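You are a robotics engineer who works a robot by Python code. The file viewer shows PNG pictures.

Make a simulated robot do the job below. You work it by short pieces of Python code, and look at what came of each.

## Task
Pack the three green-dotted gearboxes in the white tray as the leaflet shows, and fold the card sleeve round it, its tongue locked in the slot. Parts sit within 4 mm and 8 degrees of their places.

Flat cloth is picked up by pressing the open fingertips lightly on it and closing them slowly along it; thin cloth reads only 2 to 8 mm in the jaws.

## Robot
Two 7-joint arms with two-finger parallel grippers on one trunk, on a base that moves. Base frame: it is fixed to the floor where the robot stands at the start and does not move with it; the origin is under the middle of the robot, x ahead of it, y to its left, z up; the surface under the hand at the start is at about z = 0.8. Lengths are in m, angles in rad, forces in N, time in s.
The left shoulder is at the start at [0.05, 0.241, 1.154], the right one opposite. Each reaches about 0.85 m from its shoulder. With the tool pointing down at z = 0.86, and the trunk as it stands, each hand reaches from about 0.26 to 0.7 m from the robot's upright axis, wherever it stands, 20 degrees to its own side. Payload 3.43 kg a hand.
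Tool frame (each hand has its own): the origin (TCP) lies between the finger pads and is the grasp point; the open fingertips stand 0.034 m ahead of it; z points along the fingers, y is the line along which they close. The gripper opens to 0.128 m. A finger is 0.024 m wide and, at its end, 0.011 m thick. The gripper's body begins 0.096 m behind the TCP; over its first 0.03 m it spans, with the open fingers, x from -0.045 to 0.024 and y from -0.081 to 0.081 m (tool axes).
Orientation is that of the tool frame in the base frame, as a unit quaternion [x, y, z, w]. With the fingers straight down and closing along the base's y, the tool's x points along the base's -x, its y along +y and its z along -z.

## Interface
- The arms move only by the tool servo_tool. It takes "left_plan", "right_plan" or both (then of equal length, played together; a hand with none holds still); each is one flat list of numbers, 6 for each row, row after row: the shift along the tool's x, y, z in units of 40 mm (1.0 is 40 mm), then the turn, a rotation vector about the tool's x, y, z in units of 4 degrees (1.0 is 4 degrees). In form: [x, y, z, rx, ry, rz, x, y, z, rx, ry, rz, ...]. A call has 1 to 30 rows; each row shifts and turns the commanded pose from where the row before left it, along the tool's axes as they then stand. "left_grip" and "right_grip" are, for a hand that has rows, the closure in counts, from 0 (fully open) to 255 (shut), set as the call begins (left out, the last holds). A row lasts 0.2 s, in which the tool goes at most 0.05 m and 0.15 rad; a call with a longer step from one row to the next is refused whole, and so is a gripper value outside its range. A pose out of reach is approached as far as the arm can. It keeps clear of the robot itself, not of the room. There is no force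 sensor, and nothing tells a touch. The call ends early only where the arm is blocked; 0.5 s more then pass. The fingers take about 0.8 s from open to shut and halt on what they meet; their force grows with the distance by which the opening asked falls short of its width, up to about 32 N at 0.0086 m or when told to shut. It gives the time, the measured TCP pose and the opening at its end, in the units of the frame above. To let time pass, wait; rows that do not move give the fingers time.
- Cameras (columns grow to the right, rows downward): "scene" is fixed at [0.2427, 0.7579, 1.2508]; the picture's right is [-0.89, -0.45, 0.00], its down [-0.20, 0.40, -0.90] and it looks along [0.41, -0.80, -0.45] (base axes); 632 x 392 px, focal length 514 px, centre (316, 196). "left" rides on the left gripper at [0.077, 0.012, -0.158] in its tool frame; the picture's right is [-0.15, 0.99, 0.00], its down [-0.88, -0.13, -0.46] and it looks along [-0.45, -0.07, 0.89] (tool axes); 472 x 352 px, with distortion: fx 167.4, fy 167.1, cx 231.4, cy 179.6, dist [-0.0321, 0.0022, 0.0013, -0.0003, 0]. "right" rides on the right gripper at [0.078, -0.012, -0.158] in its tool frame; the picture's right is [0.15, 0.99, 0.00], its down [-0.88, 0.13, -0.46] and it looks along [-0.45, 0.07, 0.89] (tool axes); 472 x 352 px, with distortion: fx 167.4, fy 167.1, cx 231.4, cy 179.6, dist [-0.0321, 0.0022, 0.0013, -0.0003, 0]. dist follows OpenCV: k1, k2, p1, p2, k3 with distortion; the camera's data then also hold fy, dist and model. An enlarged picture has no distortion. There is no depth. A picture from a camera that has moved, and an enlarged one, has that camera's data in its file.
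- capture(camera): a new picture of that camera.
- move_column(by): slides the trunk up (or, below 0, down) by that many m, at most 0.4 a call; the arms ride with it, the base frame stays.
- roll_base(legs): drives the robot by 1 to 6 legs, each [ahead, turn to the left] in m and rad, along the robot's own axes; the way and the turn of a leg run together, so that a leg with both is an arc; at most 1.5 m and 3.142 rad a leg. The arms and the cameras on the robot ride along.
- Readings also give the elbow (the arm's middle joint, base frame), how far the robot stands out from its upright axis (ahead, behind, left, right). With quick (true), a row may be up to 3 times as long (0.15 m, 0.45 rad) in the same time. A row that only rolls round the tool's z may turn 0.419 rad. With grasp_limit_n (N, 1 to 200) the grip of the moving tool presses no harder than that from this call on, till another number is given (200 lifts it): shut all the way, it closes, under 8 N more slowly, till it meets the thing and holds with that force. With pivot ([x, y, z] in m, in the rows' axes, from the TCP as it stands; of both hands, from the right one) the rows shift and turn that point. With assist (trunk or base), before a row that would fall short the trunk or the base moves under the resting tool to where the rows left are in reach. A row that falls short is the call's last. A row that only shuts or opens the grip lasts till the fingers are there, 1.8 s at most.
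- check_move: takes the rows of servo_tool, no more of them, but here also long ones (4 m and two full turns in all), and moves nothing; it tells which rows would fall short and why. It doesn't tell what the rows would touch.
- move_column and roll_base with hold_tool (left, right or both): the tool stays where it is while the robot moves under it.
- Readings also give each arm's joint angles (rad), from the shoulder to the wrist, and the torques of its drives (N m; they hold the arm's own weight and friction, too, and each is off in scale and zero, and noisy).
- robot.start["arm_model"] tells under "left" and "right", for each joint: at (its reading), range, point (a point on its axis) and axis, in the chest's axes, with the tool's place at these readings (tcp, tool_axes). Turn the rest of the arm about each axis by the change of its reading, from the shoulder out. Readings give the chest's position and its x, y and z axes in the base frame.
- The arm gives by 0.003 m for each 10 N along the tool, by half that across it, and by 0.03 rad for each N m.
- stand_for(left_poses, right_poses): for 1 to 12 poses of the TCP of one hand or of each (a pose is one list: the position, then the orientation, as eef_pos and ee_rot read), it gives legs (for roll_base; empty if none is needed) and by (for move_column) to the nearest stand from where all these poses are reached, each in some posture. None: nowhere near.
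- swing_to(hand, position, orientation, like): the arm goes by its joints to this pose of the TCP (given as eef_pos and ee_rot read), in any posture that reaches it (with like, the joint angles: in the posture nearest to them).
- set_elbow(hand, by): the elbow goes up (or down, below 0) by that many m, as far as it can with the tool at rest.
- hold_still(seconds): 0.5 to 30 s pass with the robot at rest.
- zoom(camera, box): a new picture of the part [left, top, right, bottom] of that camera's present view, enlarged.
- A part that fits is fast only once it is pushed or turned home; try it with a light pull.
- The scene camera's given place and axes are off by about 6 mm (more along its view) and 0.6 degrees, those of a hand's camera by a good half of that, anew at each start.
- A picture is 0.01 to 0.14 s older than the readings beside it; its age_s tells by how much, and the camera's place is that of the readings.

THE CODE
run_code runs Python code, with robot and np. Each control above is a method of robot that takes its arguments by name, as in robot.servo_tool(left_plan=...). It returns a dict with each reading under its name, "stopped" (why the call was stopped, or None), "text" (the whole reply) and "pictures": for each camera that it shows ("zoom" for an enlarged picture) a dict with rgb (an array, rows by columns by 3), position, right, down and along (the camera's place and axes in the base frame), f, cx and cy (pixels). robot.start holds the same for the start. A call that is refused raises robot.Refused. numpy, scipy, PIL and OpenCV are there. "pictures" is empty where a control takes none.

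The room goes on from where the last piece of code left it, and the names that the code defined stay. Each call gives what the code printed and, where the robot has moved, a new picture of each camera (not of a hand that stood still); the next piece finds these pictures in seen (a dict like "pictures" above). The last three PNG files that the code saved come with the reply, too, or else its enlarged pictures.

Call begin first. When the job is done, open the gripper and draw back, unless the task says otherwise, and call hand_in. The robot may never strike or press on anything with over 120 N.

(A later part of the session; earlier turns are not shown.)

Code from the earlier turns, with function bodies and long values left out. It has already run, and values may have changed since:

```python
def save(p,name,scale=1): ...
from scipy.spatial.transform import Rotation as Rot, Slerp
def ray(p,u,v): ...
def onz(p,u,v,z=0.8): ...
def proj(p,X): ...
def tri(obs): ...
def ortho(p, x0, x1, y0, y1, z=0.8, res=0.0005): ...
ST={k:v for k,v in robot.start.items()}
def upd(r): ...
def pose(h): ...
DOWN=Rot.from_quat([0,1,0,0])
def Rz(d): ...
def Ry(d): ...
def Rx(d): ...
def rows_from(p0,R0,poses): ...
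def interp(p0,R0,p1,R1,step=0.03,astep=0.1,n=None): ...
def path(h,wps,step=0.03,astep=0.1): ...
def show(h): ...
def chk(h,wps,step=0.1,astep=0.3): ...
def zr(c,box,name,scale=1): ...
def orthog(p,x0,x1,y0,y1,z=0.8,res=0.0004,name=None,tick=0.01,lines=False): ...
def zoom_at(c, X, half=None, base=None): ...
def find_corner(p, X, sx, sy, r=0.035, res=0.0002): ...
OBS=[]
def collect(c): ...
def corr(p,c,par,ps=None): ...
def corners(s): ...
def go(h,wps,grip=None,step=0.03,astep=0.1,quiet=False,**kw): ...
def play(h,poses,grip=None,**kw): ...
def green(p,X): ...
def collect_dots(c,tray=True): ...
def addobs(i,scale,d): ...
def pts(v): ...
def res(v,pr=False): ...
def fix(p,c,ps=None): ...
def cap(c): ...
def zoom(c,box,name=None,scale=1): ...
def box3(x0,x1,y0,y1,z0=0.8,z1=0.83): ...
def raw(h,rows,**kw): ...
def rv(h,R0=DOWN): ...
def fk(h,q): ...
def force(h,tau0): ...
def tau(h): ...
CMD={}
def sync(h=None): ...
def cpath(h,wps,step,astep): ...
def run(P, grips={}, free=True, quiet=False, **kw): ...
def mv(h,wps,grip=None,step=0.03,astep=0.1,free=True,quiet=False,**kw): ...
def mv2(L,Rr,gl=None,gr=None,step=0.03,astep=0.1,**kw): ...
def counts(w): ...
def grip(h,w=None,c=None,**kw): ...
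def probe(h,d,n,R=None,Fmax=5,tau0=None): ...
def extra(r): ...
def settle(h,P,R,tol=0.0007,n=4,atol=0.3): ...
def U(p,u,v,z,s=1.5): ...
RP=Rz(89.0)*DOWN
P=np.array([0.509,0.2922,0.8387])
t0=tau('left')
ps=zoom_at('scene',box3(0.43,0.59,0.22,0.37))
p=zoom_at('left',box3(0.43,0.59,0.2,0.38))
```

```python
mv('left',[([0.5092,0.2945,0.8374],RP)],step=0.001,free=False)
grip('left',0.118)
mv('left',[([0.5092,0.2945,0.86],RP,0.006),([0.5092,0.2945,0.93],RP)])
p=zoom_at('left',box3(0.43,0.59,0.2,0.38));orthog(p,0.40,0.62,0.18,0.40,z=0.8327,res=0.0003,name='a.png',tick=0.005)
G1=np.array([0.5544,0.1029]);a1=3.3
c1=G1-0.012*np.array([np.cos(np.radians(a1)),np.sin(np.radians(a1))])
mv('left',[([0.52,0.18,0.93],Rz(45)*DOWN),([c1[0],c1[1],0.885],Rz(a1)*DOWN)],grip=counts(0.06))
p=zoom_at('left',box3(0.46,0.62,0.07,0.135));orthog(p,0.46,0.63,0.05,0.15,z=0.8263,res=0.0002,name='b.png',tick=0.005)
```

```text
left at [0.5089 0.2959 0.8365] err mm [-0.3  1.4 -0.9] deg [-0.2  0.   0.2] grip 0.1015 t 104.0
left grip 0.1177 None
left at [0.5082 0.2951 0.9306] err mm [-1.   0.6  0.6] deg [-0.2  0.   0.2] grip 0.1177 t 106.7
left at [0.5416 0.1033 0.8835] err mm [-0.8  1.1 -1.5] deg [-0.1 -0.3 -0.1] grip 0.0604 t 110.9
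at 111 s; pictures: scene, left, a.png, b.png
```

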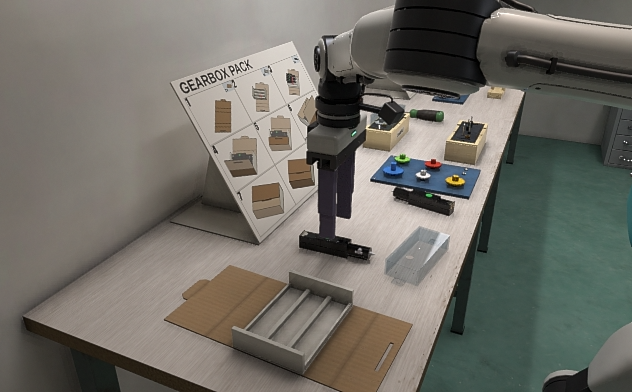

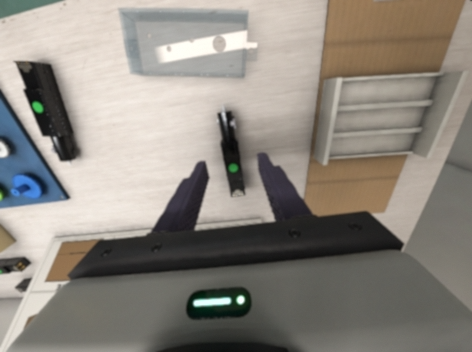

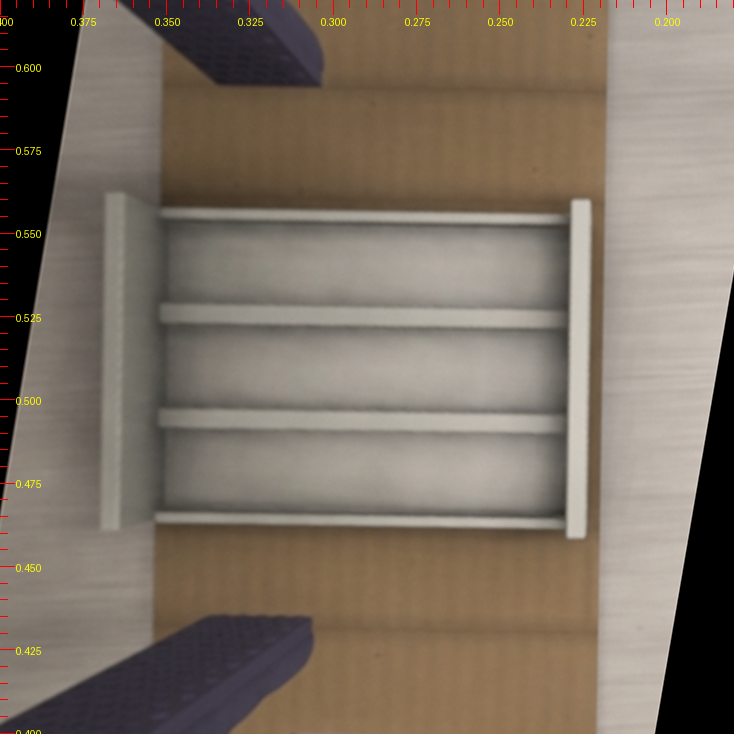

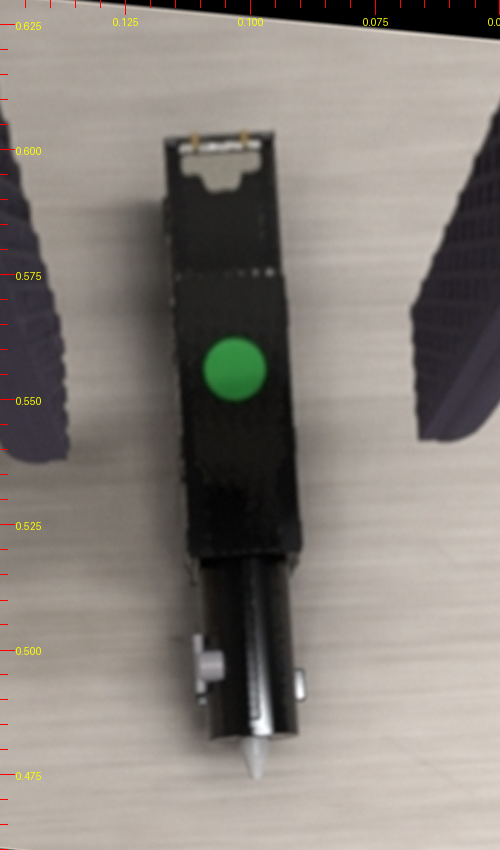

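```python
R1=Rz(3.1)*DOWN
P=np.array([0.544,0.1025,0.847])
mv('left',[(P+[0,0,0.01],R1,0.015),(P,R1,0.004)],grip=counts(0.045))
pg=pose('left')[0];print('grasp',pg)
grip('left',c=255,grasp_limit_n=14);pg=pose('left')[0]
mv('left',[(P+[0,0,0.015],R1,0.005),(P+[0,0,0.06],R1,0.02)])
def intool(h,p,uv,zt):
    # point of pixel uv on the plane z_tool=zt, in tool coords
    o,d=ray(p,*uv);t,R=pose(h);o=R.inv().apply(o-t);d=R.inv().apply(d);return o+d*(zt-o[2])/d[2]
t,R=pose('left');X=t+R.apply([-0.012,0,pg[2]-0.8263]);p=zoom_at('left',[X]);f=green(p,X);print('dot in tool',intool('left',p,f[0],pg[2]-0.8263),pg)
RP=Rz(89.1)*DOWN
Q=np.array([0.5094,0.3010,0.847+0.0052])
mv('left',[([0.52,0.20,0.91],Rz(45)*DOWN),(Q+[0,0,0.05],RP),(Q+[0,0,0.032],RP,0.006)],step=0.02,astep=0.08)
p=zoom_at('left',box3(0.44,0.58,0.2,0.38));orthog(p,0.43,0.59,0.19,0.40,z=0.8327,res=0.00025,name='a.png',tick=0.005);print(p['position'])
ps=zoom_at('scene',box3(0.44,0.58,0.22,0.37,0.8,0.86));save(ps,'b.png',1.5)
```

```text
left at [0.5456 0.1024 0.8461] err mm [ 1.6 -0.1 -0.9] deg [0.2 0.3 0.1] grip 0.0456 t 112.2
grasp [0.5456 0.1024 0.8461]
left grip 0.0222 None
left at [0.5442 0.1024 0.9065] err mm [ 0.2 -0.1 -0.5] deg [0.1 0.  0.1] grip 0.0001 t 115.9
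Traceback (most recent call last):
  File "code32", line 11, in <module>
    t,R=pose('left');X=t+R.apply([-0.012,0,pg[2]-0.8263]);p=zoom_at('left',[X]);f=green(p,X);print('dot in tool',intool('left',p,f[0],pg[2]-0.8263),pg)
                                                                                                                                 ~^^^
TypeError: 'NoneType' object is not subscriptable
at 116 s; pictures: scene, left, 275_zoom.png
```

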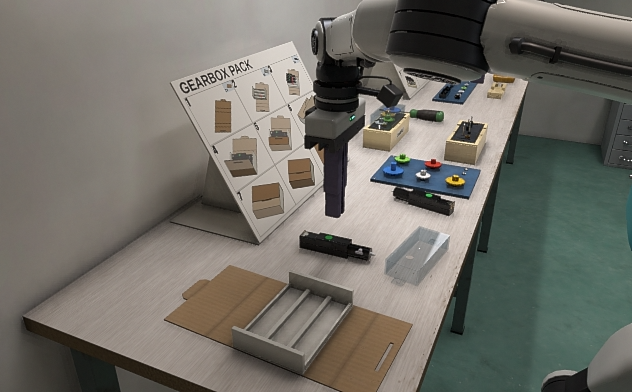

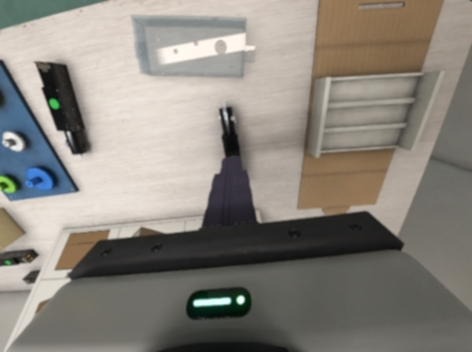

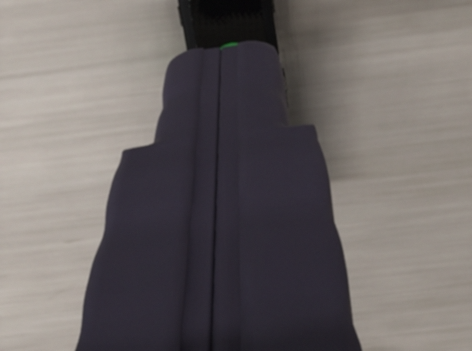

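```python
print(ST['text'])
grip('left',0.06)
mv('left',[([0.5416,0.1033,0.8835],R1)],step=0.01)
p=zoom_at('left',box3(0.46,0.62,0.07,0.135));orthog(p,0.46,0.63,0.05,0.15,z=0.8263,res=0.0002,name='a.png',tick=0.005)
ps=zoom_at('scene',box3(0.47,0.62,0.09,0.12));save(ps,'b.png',2)
```

```text
t: 115.9
left_eef_pos: [0.5442, 0.1024, 0.9065]
left_ee_rot: [-0.028, 1.0, 0.001, 0.0]
left_grip_width: 0.0001
left_joint angles: [1.766, 0.319, -1.925, 1.279, -1.304, 1.353, -2.187]
left_joint torques: [11.54, 0.61, 4.42, -1.31, -0.08, -0.17, 0.03]
left_elbow: [0.3477, 0.3205, 1.2054]
right_eef_pos: [0.418, -0.36, 1.047]
right_ee_rot: [-0.002, 1.0, 0.001, 0.002]
right_grip_width: 0.1278
right_joint angles: [2.208, 1.162, -1.934, 1.815, -1.281, 1.73, -2.515]
right_joint torques: [9.79, -4.27, 6.45, -1.82, 0.06, 0.0, 0.13]
right_elbow: [0.1681, -0.519, 1.228]
left joints allow a turn about the tool's z of: [0.698, -5.411]
trunk travel left (down, up): [-0.325, 0.076]
robot x, y, heading: [0.0002, 0.0009, 0.001]
stands out: [0.592, 0.28, 0.392, 0.585]
chest position: [0.0001, 0.0004, 1.152]
chest axes: [[1.0, 0.0, -0.0001], [0.0, 1.0, 0.0001], [0.0001, -0.0001, 1.0]]
left grip 0.0602 None
left at [0.5406 0.102  0.8834] err mm [-1.  -1.3 -0.1] deg [-0.   0.   0.1] grip 0.0602 t 117.6
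at 118 s; pictures: scene, left, a.png, b.png
```

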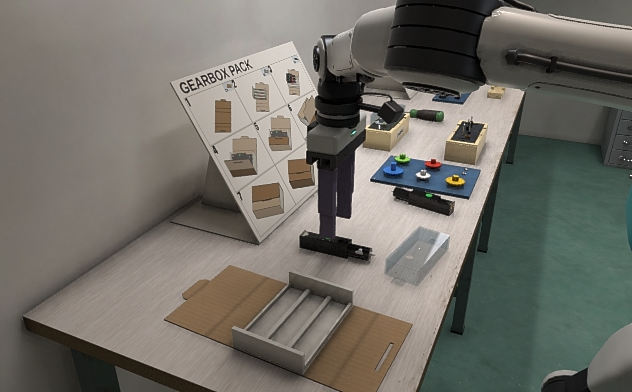

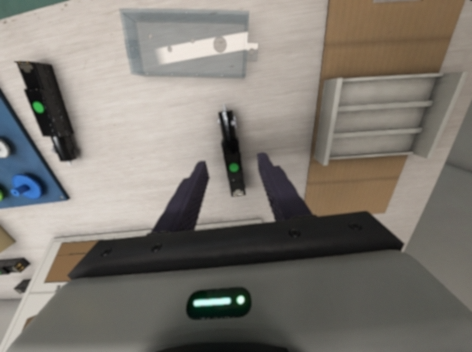

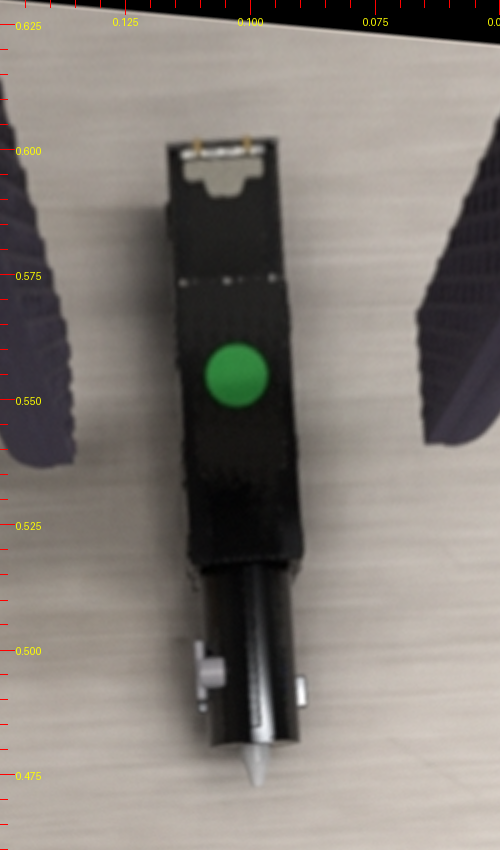

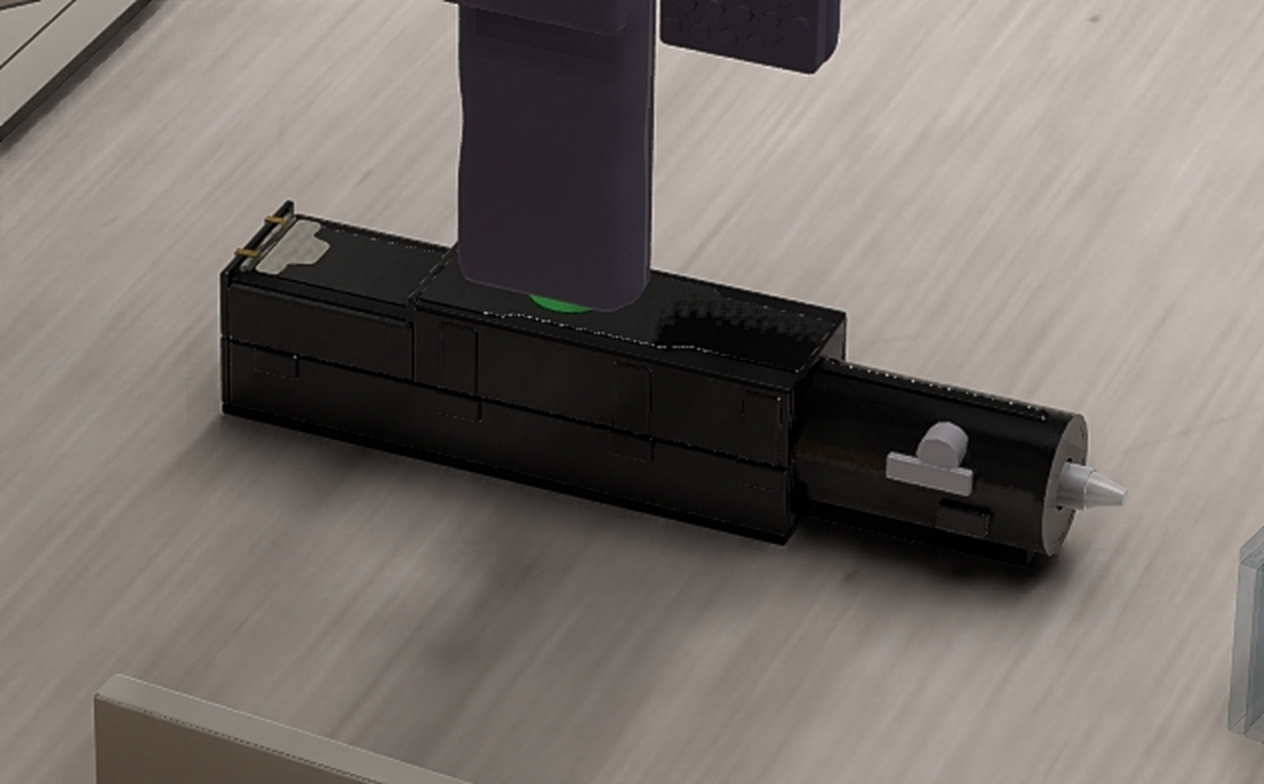

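```python
P=np.array([0.543,0.1027,0.8425])
mv('left',[(P+[0,0,0.01],R1,0.015),(P,R1,0.004)],grip=counts(0.045))
grip('left',c=255,grasp_limit_n=28);upd(robot.hold_still(seconds=0.6));pg=pose('left')[0];print(pg,ST['left_grip_width'])
t0=tau('left')
ps=zoom_at('scene',box3(0.47,0.62,0.09,0.12));save(ps,'a.png',1.5)
for dz in(0.003,0.006):
    mv('left',[(P+[0,0,dz],R1,0.002)],free=False);print(force('left',t0))
ps=zoom_at('scene',box3(0.47,0.62,0.09,0.12));save(ps,'b.png',1.5)
upd(robot.hold_still(seconds=1.5));print(ST['left_grip_width'])
ps=zoom_at('scene',box3(0.47,0.62,0.09,0.12));save(ps,'c.png',1.5)
```

```text
left at [0.5433 0.1023 0.8428] err mm [ 0.3 -0.4  0.3] deg [0.1 0.  0.1] grip 0.0452 t 119.3
left grip 0.0221 None
[0.5428 0.1042 0.8438] 0.0221
left at [0.5433 0.1035 0.8473] err mm [0.3 0.8 1.8] deg [0.1 0.  0.1] grip 0.0221 t 121.9
[ 0.4342 -0.0181 -0.1416]
left at [0.5411 0.1024 0.8489] err mm [-1.9 -0.3  0.4] deg [0.1 0.  0.1] grip 0.0221 t 122.8
[ 0.6243 -0.1454 -1.0635]
0.022
at 124 s; pictures: scene, left, a.png, b.png, c.png
```

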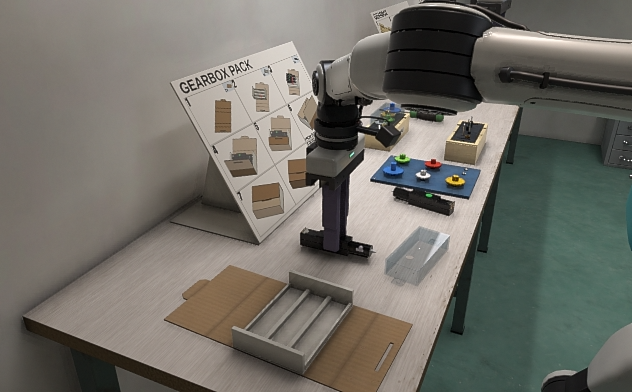

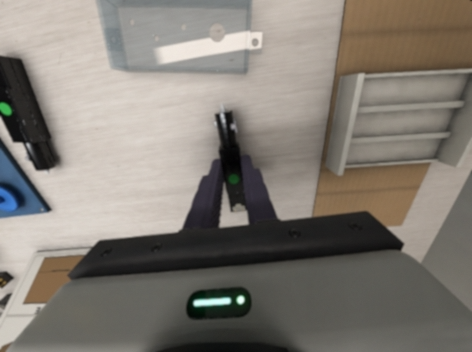

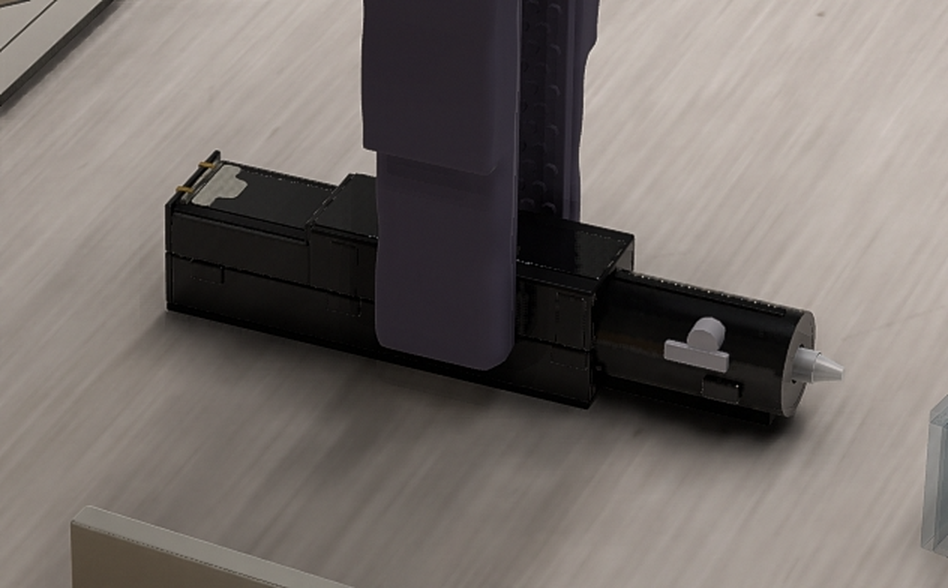

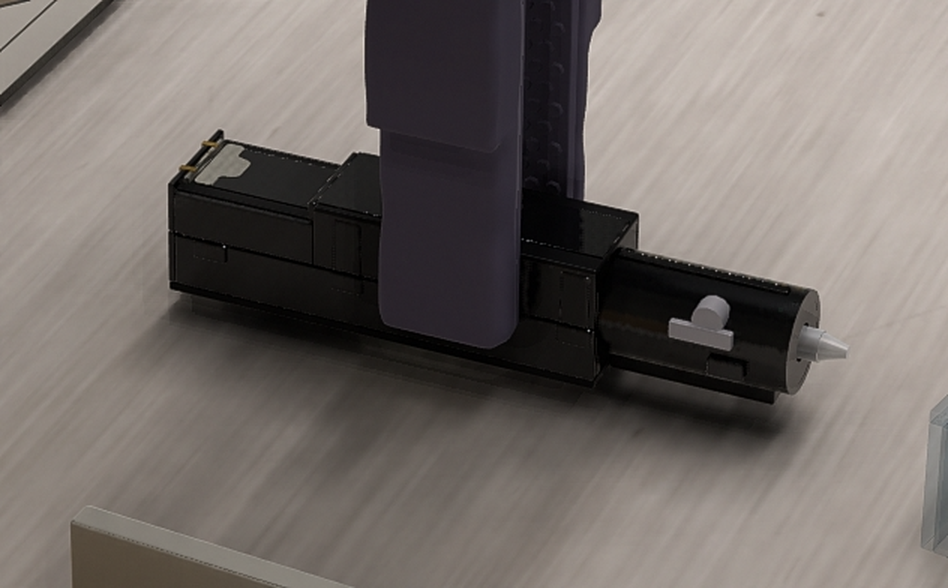

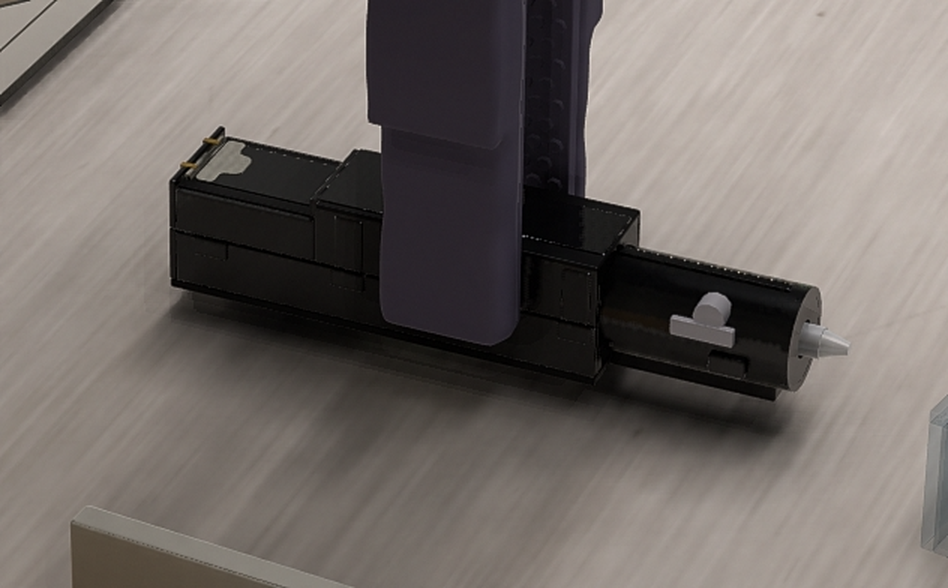

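```python
def intool(h,p,uv,zt):
    o,d=ray(p,*uv);t,R=pose(h);o=R.inv().apply(o-t);d=R.inv().apply(d);return o+d*(zt-o[2])/d[2]
def dot_tool(h,zt,xt=-0.012):
    t,R=pose(h);X=t+R.apply([xt,0,zt]);p=zoom_at(h,[X]);f=green(p,X)
    return None if f is None else intool(h,p,f[0],zt)
zt=0.8432-0.8263
print(dot_tool('left',zt))
mv('left',[(P+[0,0,0.02],R1,0.005)]);print(dot_tool('left',zt))
assert ST['left_grip_width']>0.02
mv('left',[(P+[0,0,0.05],R1,0.01)]);print(dot_tool('left',zt))
assert ST['left_grip_width']>0.02
RP=Rz(89.1)*DOWN
Q=np.array([0.5094,0.3010,0.8432+0.0052])
mv('left',[([0.52,0.20,0.897],Rz(45)*DOWN),(Q+[0,0,0.045],RP)],step=0.02,astep=0.08)
mv('left',[(Q+[0,0,0.034],RP,0.006)]);print(dot_tool('left',zt))
ps=zoom_at('scene',box3(0.44,0.58,0.22,0.37,0.8,0.86));save(ps,'b.png',1.5)
```

```text
[-0.0131 -0.0009  0.0169]
left at [0.5434 0.1037 0.8632] err mm [0.4 1.  0.7] deg [0.1 0.  0.1] grip 0.022 t 125.2
[-0.0115  0.0004  0.0169]
left at [0.5411 0.1035 0.8932] err mm [-1.9  0.8  0.7] deg [-0.   0.1 -0. ] grip 0.022 t 126.4
[-0.0117  0.0002  0.0169]
left at [0.5096 0.3018 0.8928] err mm [ 0.2  0.8 -0.6] deg [-0.2 -0.3 -0.1] grip 0.022 t 130.9
left at [0.5105 0.2997 0.8814] err mm [ 1.1 -1.3 -1. ] deg [-0.2 -0.3 -0.2] grip 0.022 t 131.6
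[-0.0127 -0.0006  0.0169]
at 132 s; pictures: scene, left, b.png
```

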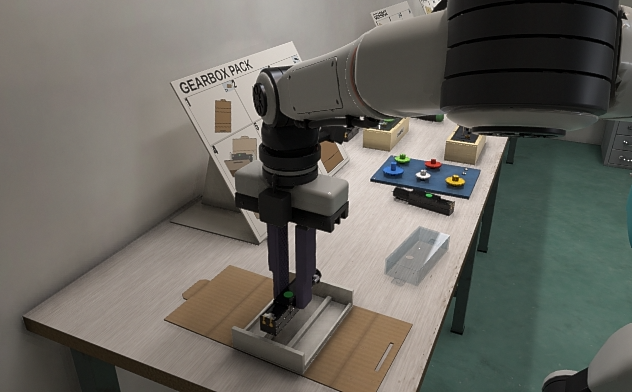

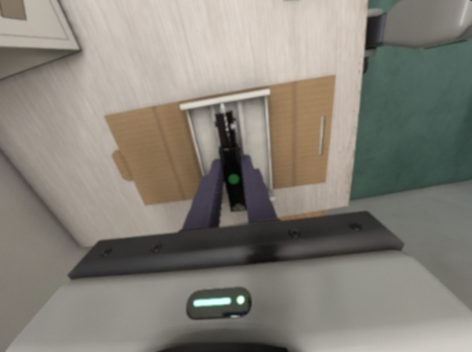

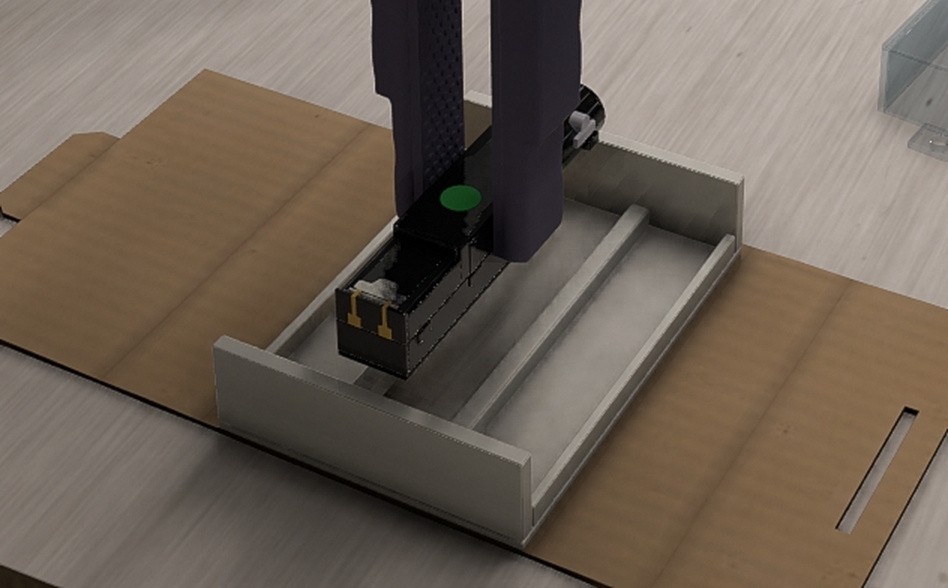

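```python
zg=pose('left')[0][2]-0.0432
for n,a in dict(gF=(339,352,zg),gN=(407,378,zg),wF=(224,337,0.8327),wN=(531,454,0.8327),wFo=(214,343,0.8327),wNo=(523,461,0.8327),wNRi=(738,180,0.8327)).items():print(n,U(ps,*a))
t0=tau('left')
mv('left',[(Q+[0,0,0.022],RP,0.004)],free=False);print(force('left',t0))
p=zoom_at('left',box3(0.46,0.56,0.21,0.37));orthog(p,0.45,0.57,0.20,0.39,z=0.8327,res=0.0002,name='a.png',tick=0.005);print(p['position'])
ps=zoom_at('scene',box3(0.44,0.58,0.22,0.37,0.8,0.86));save(ps,'b.png',1.5)
```

```text
gF [0.5238 0.3585 0.8382]
gN [0.5013 0.3589 0.8382]
wF [0.5603 0.3628 0.8327]
wN [0.4597 0.3641 0.8327]
wFo [0.5614 0.3662 0.8327]
wNo [0.4604 0.3674 0.8327]
wNRi [0.4584 0.2271 0.8327]
left at [0.5094 0.3014 0.8712] err mm [0.  0.4 0.8] deg [ 0.1  0.1 -0.2] grip 0.022 t 132.7
[0.2131 0.1858 0.0954]
[0.4979 0.227  1.0278]
at 133 s; pictures: scene, left, a.png, b.png
```

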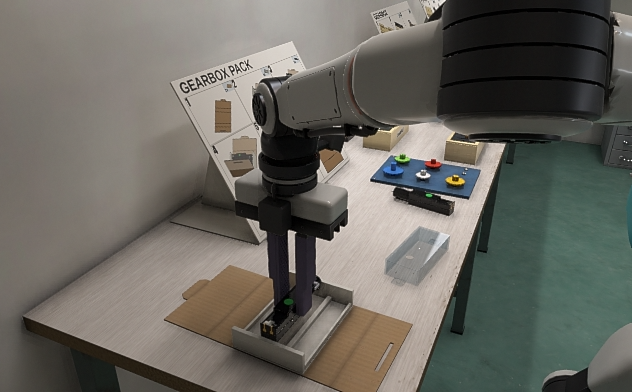

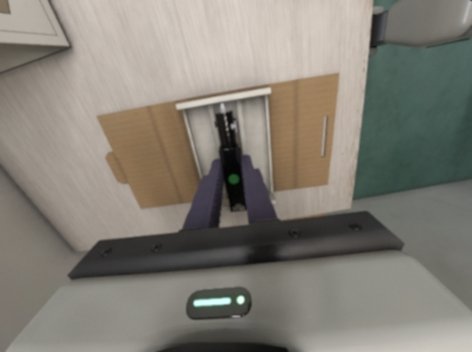

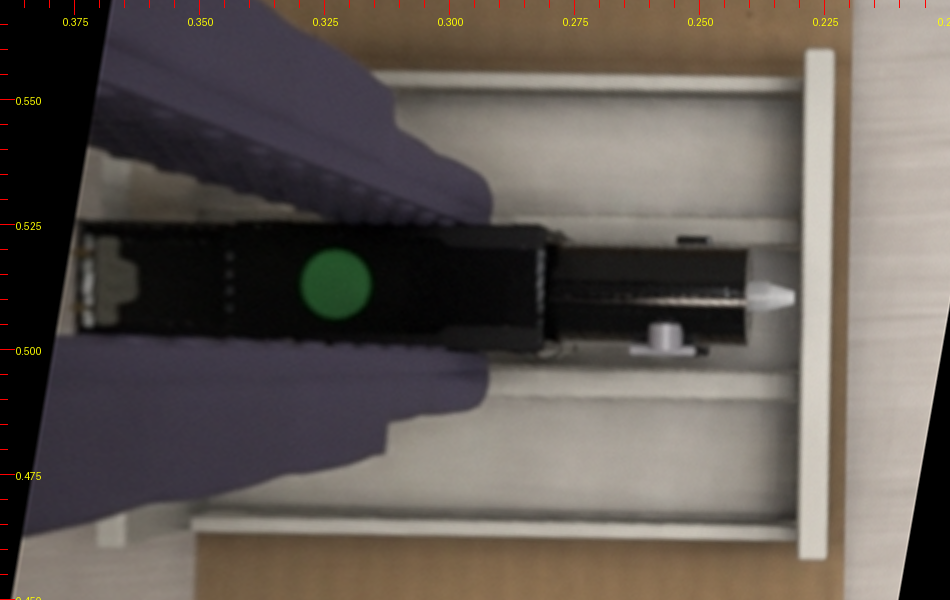

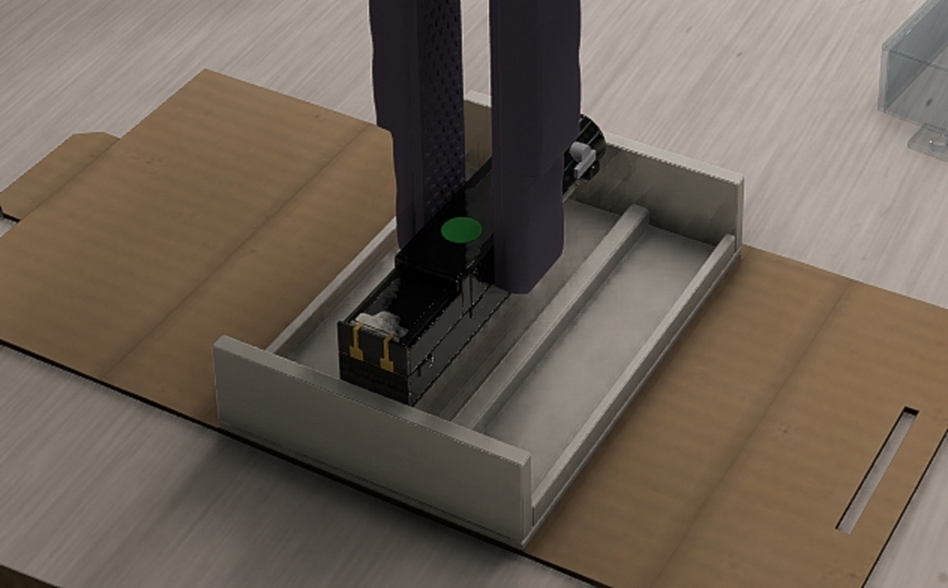

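```python
Q=np.array([0.5089,0.3018,0.8484])
mv('left',[(Q+[0,0,0.010],RP,0.003)],free=False);print(force('left',t0))
mv('left',[(Q+[0,0,0.003],RP,0.002)],free=False);print(force('left',t0))
probe('left',[0,0,-0.001],6,Fmax=1.8,tau0=t0)
p=zoom_at('left',box3(0.46,0.56,0.21,0.37));orthog(p,0.45,0.57,0.20,0.39,z=0.8315,res=0.0002,name='a.png',tick=0.005)
```

```text
left at [0.5092 0.3041 0.8585] err mm [0.3 2.3 0.1] deg [ 0.1  0.1 -0.2] grip 0.022 t 134.1
[ 0.3017  0.1953 -0.0309]
left at [0.5087 0.3035 0.8528] err mm [-0.2  1.7  1.4] deg [ 0.1  0.1 -0.2] grip 0.022 t 135.1
[0.6907 0.3136 0.503 ]
cmd [0.5089 0.3018 0.8504] err [-0.5  1.1 -0.7] F [ 0.4 -0.1  0.2]
cmd [0.5089 0.3018 0.8494] err [-0.9  1.9 -0.2] F [0.4 0.  0.5]
cmd [0.5089 0.3018 0.8484] err [-0.9  2.   0.7] F [0.2 0.4 1.8]
at 136 s; pictures: scene, left, a.png
```

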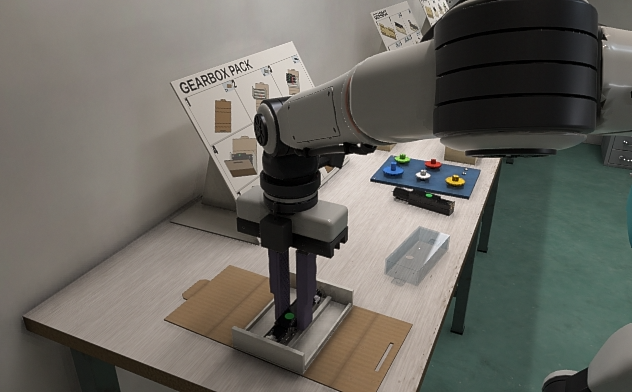

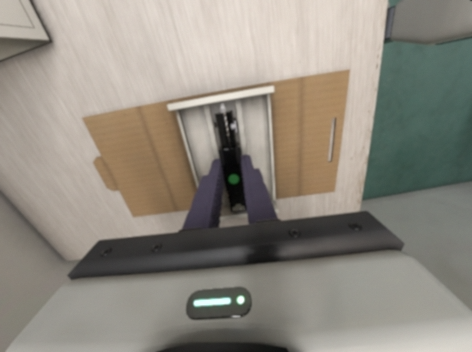

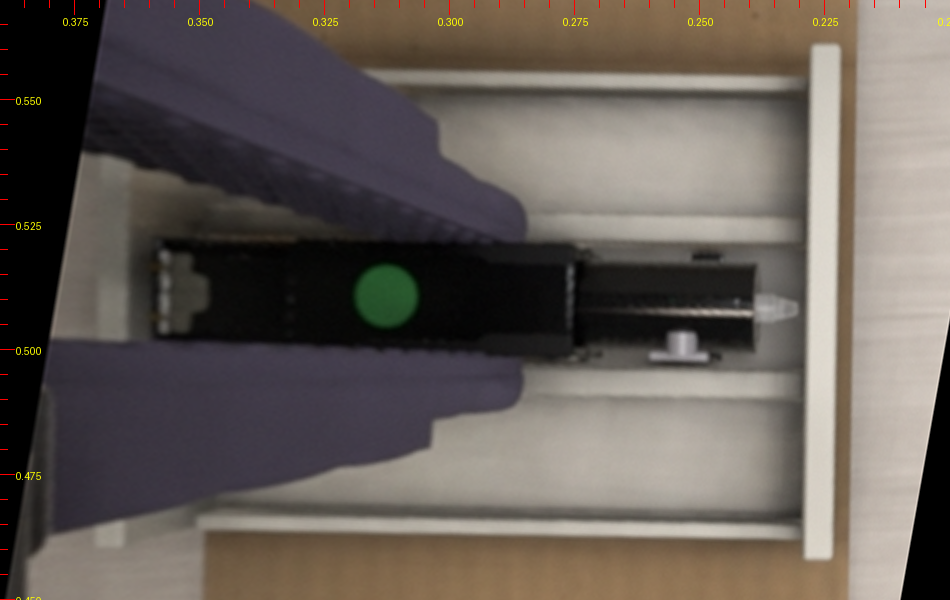

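```python
def camtool(h):
    p=robot.capture(camera=h);q=p['pictures'][h]
    t=np.array(p[h+'_eef_pos']) if h+'_eef_pos' in p else pose(h)[0]
    return q,t
r=robot.capture(camera='left');print(r['text']);q=r['pictures']['left'];t,R=pose('left');print(t,R.inv().apply(q['position']-t))
for o in OBS:
    if o['pose'] is not None and o['k']=='nr':
        t,R=o['pose'];print(o['c'],R.inv().apply(o['p']['position']-t),R.inv().apply(o['p']['along']))
mv('left',[(Q+[0,0,0.0007],RP)],free=False)
grip('left',0.032)
mv('left',[(Q+[0,0,0.025],RP,0.006),(Q+[0,0,0.07],RP,0.02)],free=False)
grip('left',0.06)
r=robot.capture(camera='left');q=r['pictures']['left'];t,R=pose('left');print(t,R.inv().apply(q['position']-t))
p=zoom_at('left',box3(0.46,0.56,0.21,0.37));orthog(p,0.45,0.57,0.20,0.39,z=0.8315,res=0.0002,name='a.png',tick=0.005)
```

```text
taken
[0.508  0.3038 0.8491] [ 0.0796  0.0092 -0.1594]
left [ 0.0768  0.0116 -0.1592] [-0.4506 -0.066   0.8903]
right [ 0.0785 -0.0114 -0.1577] [-0.4508  0.0687  0.89  ]
left [ 0.0774  0.0113 -0.1576] [-0.451  -0.0671  0.8899]
left [ 0.0778  0.0111 -0.1571] [-0.45   -0.0667  0.8905]
left [ 0.0746  0.0122 -0.16  ] [-0.4498 -0.0657  0.8907]
left [ 0.0761  0.01   -0.1563] [-0.4512 -0.0655  0.8901]
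left [ 0.0768  0.0117 -0.1582] [-0.4528 -0.0644  0.8893]
left [ 0.0767  0.0102 -0.1598] [-0.4509 -0.0671  0.89  ]
right [ 0.0789 -0.0116 -0.1573] [-0.4499  0.0656  0.8906]
right [ 0.079  -0.0113 -0.1569] [-0.4494  0.066   0.8909]
right [ 0.0785 -0.0115 -0.1573] [-0.4542  0.0674  0.8884]
left at [0.508  0.3038 0.8491] err mm [-0.9  2.  -0. ] deg [ 0.   0.  -0.2] grip 0.022 t 136.8
left grip 0.0318 None
left at [0.5094 0.3025 0.9181] err mm [ 0.5  0.7 -0.3] deg [ 0.   0.  -0.2] grip 0.0318 t 139.6
left grip 0.0597 None
[0.5085 0.3021 0.9177] [ 0.0771  0.0099 -0.1585]
at 140 s; pictures: scene, left, a.png
```

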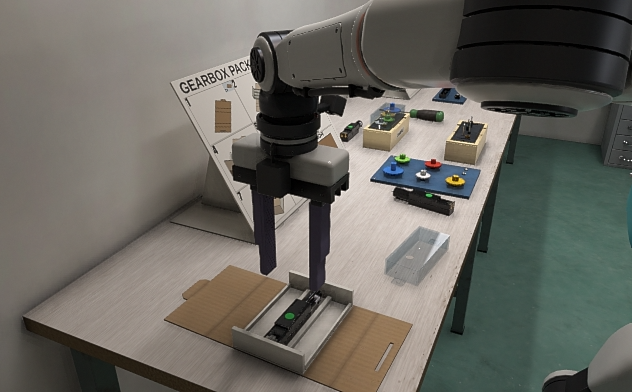

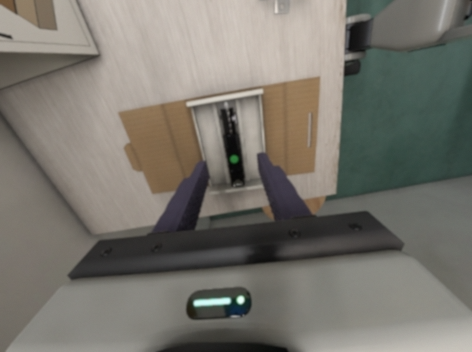

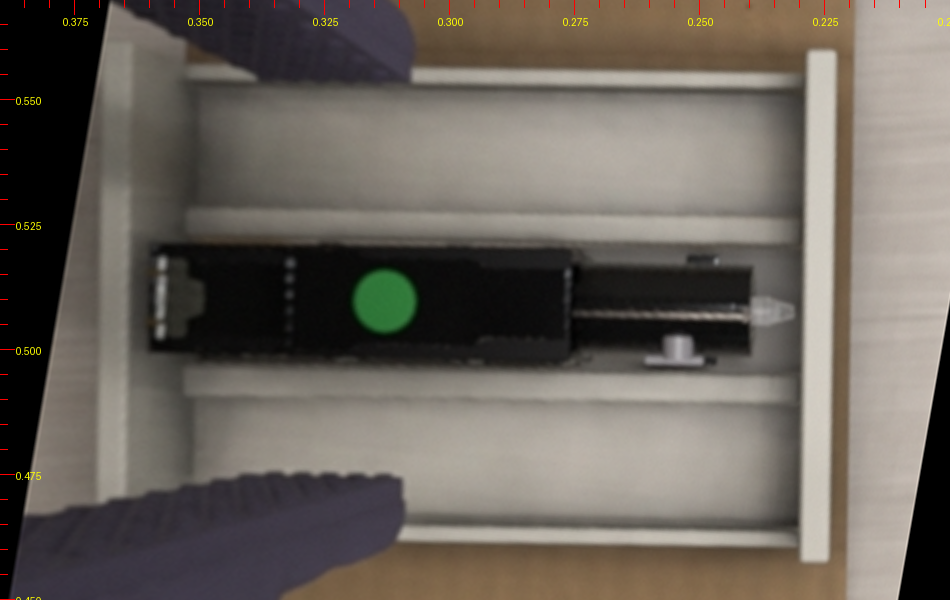

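```python
def cchk(h,wps,step=0.1,astep=0.3):
    rows=rows_from(*CMD[h],cpath(h,wps,step,astep))
    r=robot.check_move(**{h+'_plan':[float(x) for row in rows for x in row]});print(r['text']);return r
R2=Rz(172)*DOWN
cchk('left',[([0.48,0.1,0.93],Rz(130)*DOWN),([0.461,-0.129,0.90],R2),([0.461,-0.129,0.843],R2)])
pr=cap('right');p=zoom_at('right',box3(0.70,0.85,-0.55,-0.3),base=pr);save(p['rgb'][::-1,::-1].copy(),'a.png',2)
for yaw in(-90,90):
    r=robot.stand_for(right_poses=[[0.765,-0.45,z]+list((Rz(yaw)*DOWN).as_quat()) for z in(0.843,0.95)]);print(r['text'])
```

```text
every row is in reach
legs: [[0.0, -0.588], [0.2704, 0.0], [0.0, 0.588]]
by: 0.0
legs: [[0.0, -0.588], [0.2704, 0.0], [0.0, 0.588]]
by: 0.0
at 140 s; pictures: scene, a.png
```

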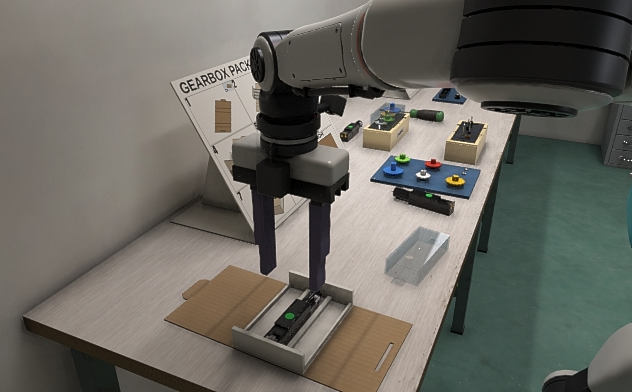

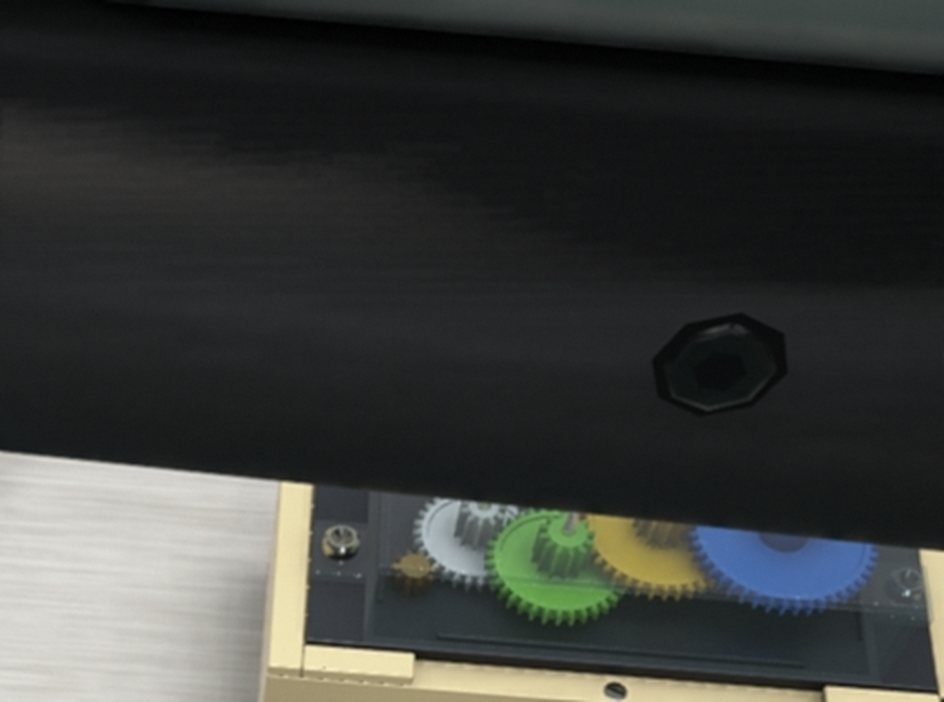

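```python
MOUNT={}
for h,pm in(('left',[0.077,0.0117,-0.158]),('right',[0.0782,-0.0117,-0.1577])):
    Rs=[]
    for o in OBS:
        if o['c']==h:
            M=np.array([o['p']['right'],o['p']['down'],o['p']['along']]).T;Rs.append((o['pose'][1].inv()*Rot.from_matrix(M)).as_quat())
    MOUNT[h]=(np.array(pm),Rot.from_quat(Rs).mean())
def ppose(h,q):
    R=Rot.from_matrix(np.array([q['right'],q['down'],q['along']]).T)*MOUNT[h][1].inv()
    return np.array(q['position'])-R.apply(MOUNT[h][0]),R
def cpose(h): return ppose(h,robot.capture(camera=h)['pictures'][h])
def fpose(h):
    p,R=pose(h);q,Q=cpose(h);return 0.35*p+0.65*q,Rot.from_rotvec(0.5*(Q*R.inv()).as_rotvec())*R
def sync(h=None):
    for k in([h] if h else['left','right']):CMD[k]=fpose(k)
def run(P,grips={},free=True,quiet=False,**kw):
    n=max(len(x) for x in P.values());P={h:x+[x[-1]]*(n-len(x)) for h,x in P.items()}
    for i in range(0,n,30):
        a={}
        for h in P:
            a[h+'_plan']=[float(x) for row in rows_from(*CMD[h],P[h][i:i+30]) for x in row]
            if grips.get(h) is not None:a[h+'_grip']=int(grips[h])
        r=upd(robot.servo_tool(**a,**kw));ex=extra(r)
        bad=bool(r['stopped']) or any('out of reach' in l for l in ex)
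        if ex:print(ex)
        for h in P:
            CMD[h]=(np.array(P[h][i:i+30][-1][0],float),P[h][i:i+30][-1][1])
        if bad:
            print('!! STOP/SHORT',r['stopped'])
            for h in P:sync(h);show(h)
            raise RuntimeError('short')
    for h in P:
        if quiet and not free: continue
        p0,_=pose(h);q,_=cpose(h);p,R=fpose(h);e=p-CMD[h][0];w=(R*CMD[h][1].inv()).as_rotvec()
        if not quiet:print(h,'at',p,'err eef',np.round((p0-CMD[h][0])*1000,1),'cam',np.round((q-CMD[h][0])*1000,1),'deg',np.round(np.degrees(w),1),'grip',ST[h+'_grip_width'],'t',ST['t'])
        if free:
            g=0.4 if np.linalg.norm(e)<0.0025 else 0.8
            CMD[h]=(CMD[h][0]+g*e,Rot.from_rotvec(w*0.4)*CMD[h][1])
    return r
mv('right',[([0.40,-0.47,1.05],DOWN)])
mv('left',[([0.48,0.1,0.93],Rz(130)*DOWN),([0.461,-0.129,0.90],R2),([0.461,-0.129,0.885],R2,0.008)])
p=zoom_at('left',box3(0.39,0.54,-0.16,-0.10));orthog(p,0.38,0.55,-0.18,-0.08,z=0.8263,res=0.0002,name='a.png',tick=0.005)
```

```text
right at [ 0.4014 -0.4691  1.0513] err eef [ 1.2 -0.2  2. ] cam [1.4 1.5 0.8] deg [ 0.3 -0.2  0.3] grip 0.1278 t 141.6
left at [ 0.4592 -0.1275  0.886 ] err eef [-2.8  2.   1. ] cam [-1.3  1.3  1.1] deg [ 0.1  0.  -0.1] grip 0.0597 t 145.7
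at 146 s; pictures: scene, right, left, a.png
```

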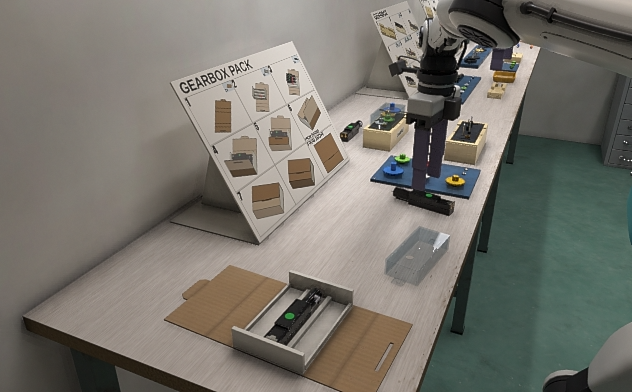

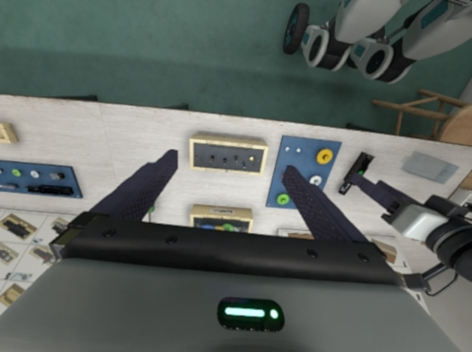

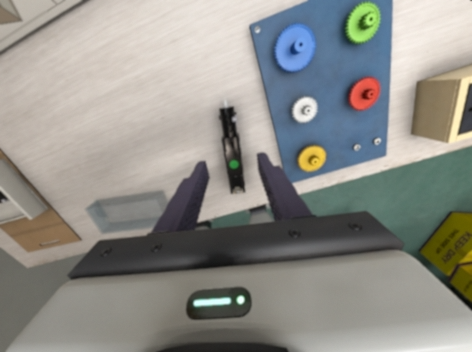

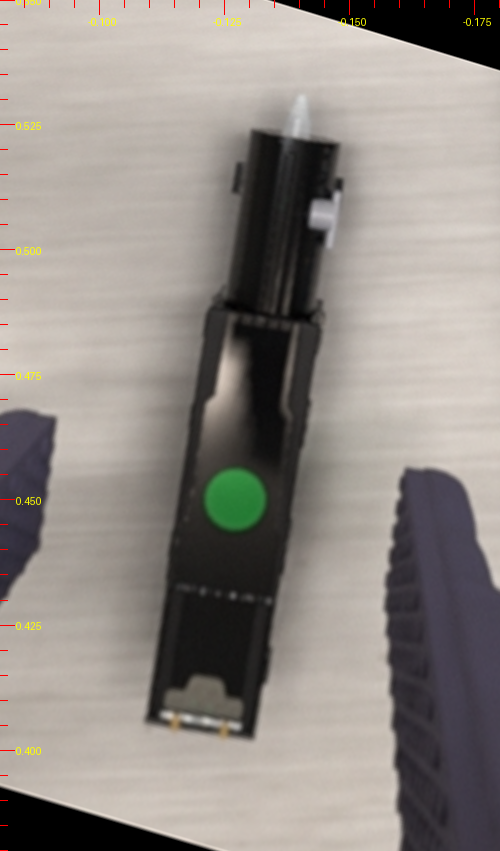

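```python
def intool(h,p,uv,zt):
    q=dict(p);o,d=ray(p,*uv);t,R=cpose(h);o=R.inv().apply(o-t);d=R.inv().apply(d);return o+d*(zt-o[2])/d[2]
R2=Rz(171.1)*DOWN
P=np.array([0.4622,-0.1291,0.8428])
mv('left',[(P+[0,0,0.01],R2,0.015),(P,R2,0.004)],grip=counts(0.045))
grip('left',c=255,grasp_limit_n=28);upd(robot.hold_still(seconds=0.6));pg=fpose('left')[0];print(pg,ST['left_grip_width'])
zt=pg[2]-0.8263
print(dot_tool('left',zt))
mv('left',[(P+[0,0,0.006],R2,0.002),(P+[0,0,0.02],R2,0.005)]);print(dot_tool('left',zt))
assert ST['left_grip_width']>0.02
mv('left',[(P+[0,0,0.075],R2,0.015)]);print(dot_tool('left',zt))
assert ST['left_grip_width']>0.02
Q=np.array([0.5445,0.3012,pg[2]+0.0056])
mv('left',[([0.52,0.08,0.915],Rz(130)*DOWN),(Q+[0,0,0.05],RP)],step=0.02,astep=0.08)
mv('left',[(Q+[0,0,0.033],RP,0.006)]);print(dot_tool('left',zt))
p=zoom_at('left',box3(0.46,0.58,0.21,0.37));orthog(p,0.45,0.59,0.20,0.39,z=0.8327,res=0.0002,name='a.png',tick=0.005)
ps=zoom_at('scene',box3(0.44,0.58,0.22,0.37,0.8,0.86));save(ps,'b.png',1.5)
```

```text
left at [ 0.4643 -0.129   0.8417] err eef [ 2.1 -0.3 -0.3] cam [ 2.1  0.3 -1.5] deg [ 0.1  0.3 -0. ] grip 0.0449 t 147.9
left grip 0.0219 None
[ 0.4642 -0.129   0.8416] 0.0219
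[-0.014  -0.      0.0153]
left at [ 0.4633 -0.1297  0.8612] err eef [-0.5  0.1 -1.4] cam [ 1.9 -1.  -1.7] deg [-0.   0.3 -0. ] grip 0.0219 t 151.8
[-0.014   0.      0.0153]
left at [ 0.4652 -0.1289  0.9178] err eef [1.7 0.2 0.3] cam [ 3.7  0.2 -0.2] deg [0.  0.3 0. ] grip 0.0219 t 153.1
[-0.014  -0.      0.0153]
left at [0.5417 0.3009 0.8968] err eef [-3.5 -0.2 -1.1] cam [-2.5 -0.4 -0. ] deg [-0.  -0.1  0.2] grip 0.0219 t 158.1
left at [0.5451 0.3024 0.8803] err eef [ 0.5  1.  -0.1] cam [0.6 1.2 0.2] deg [-0.  -0.1 -0.2] grip 0.0219 t 159.2
[-0.0139 -0.0001  0.0153]
at 159 s; pictures: scene, left, a.png, b.png
```

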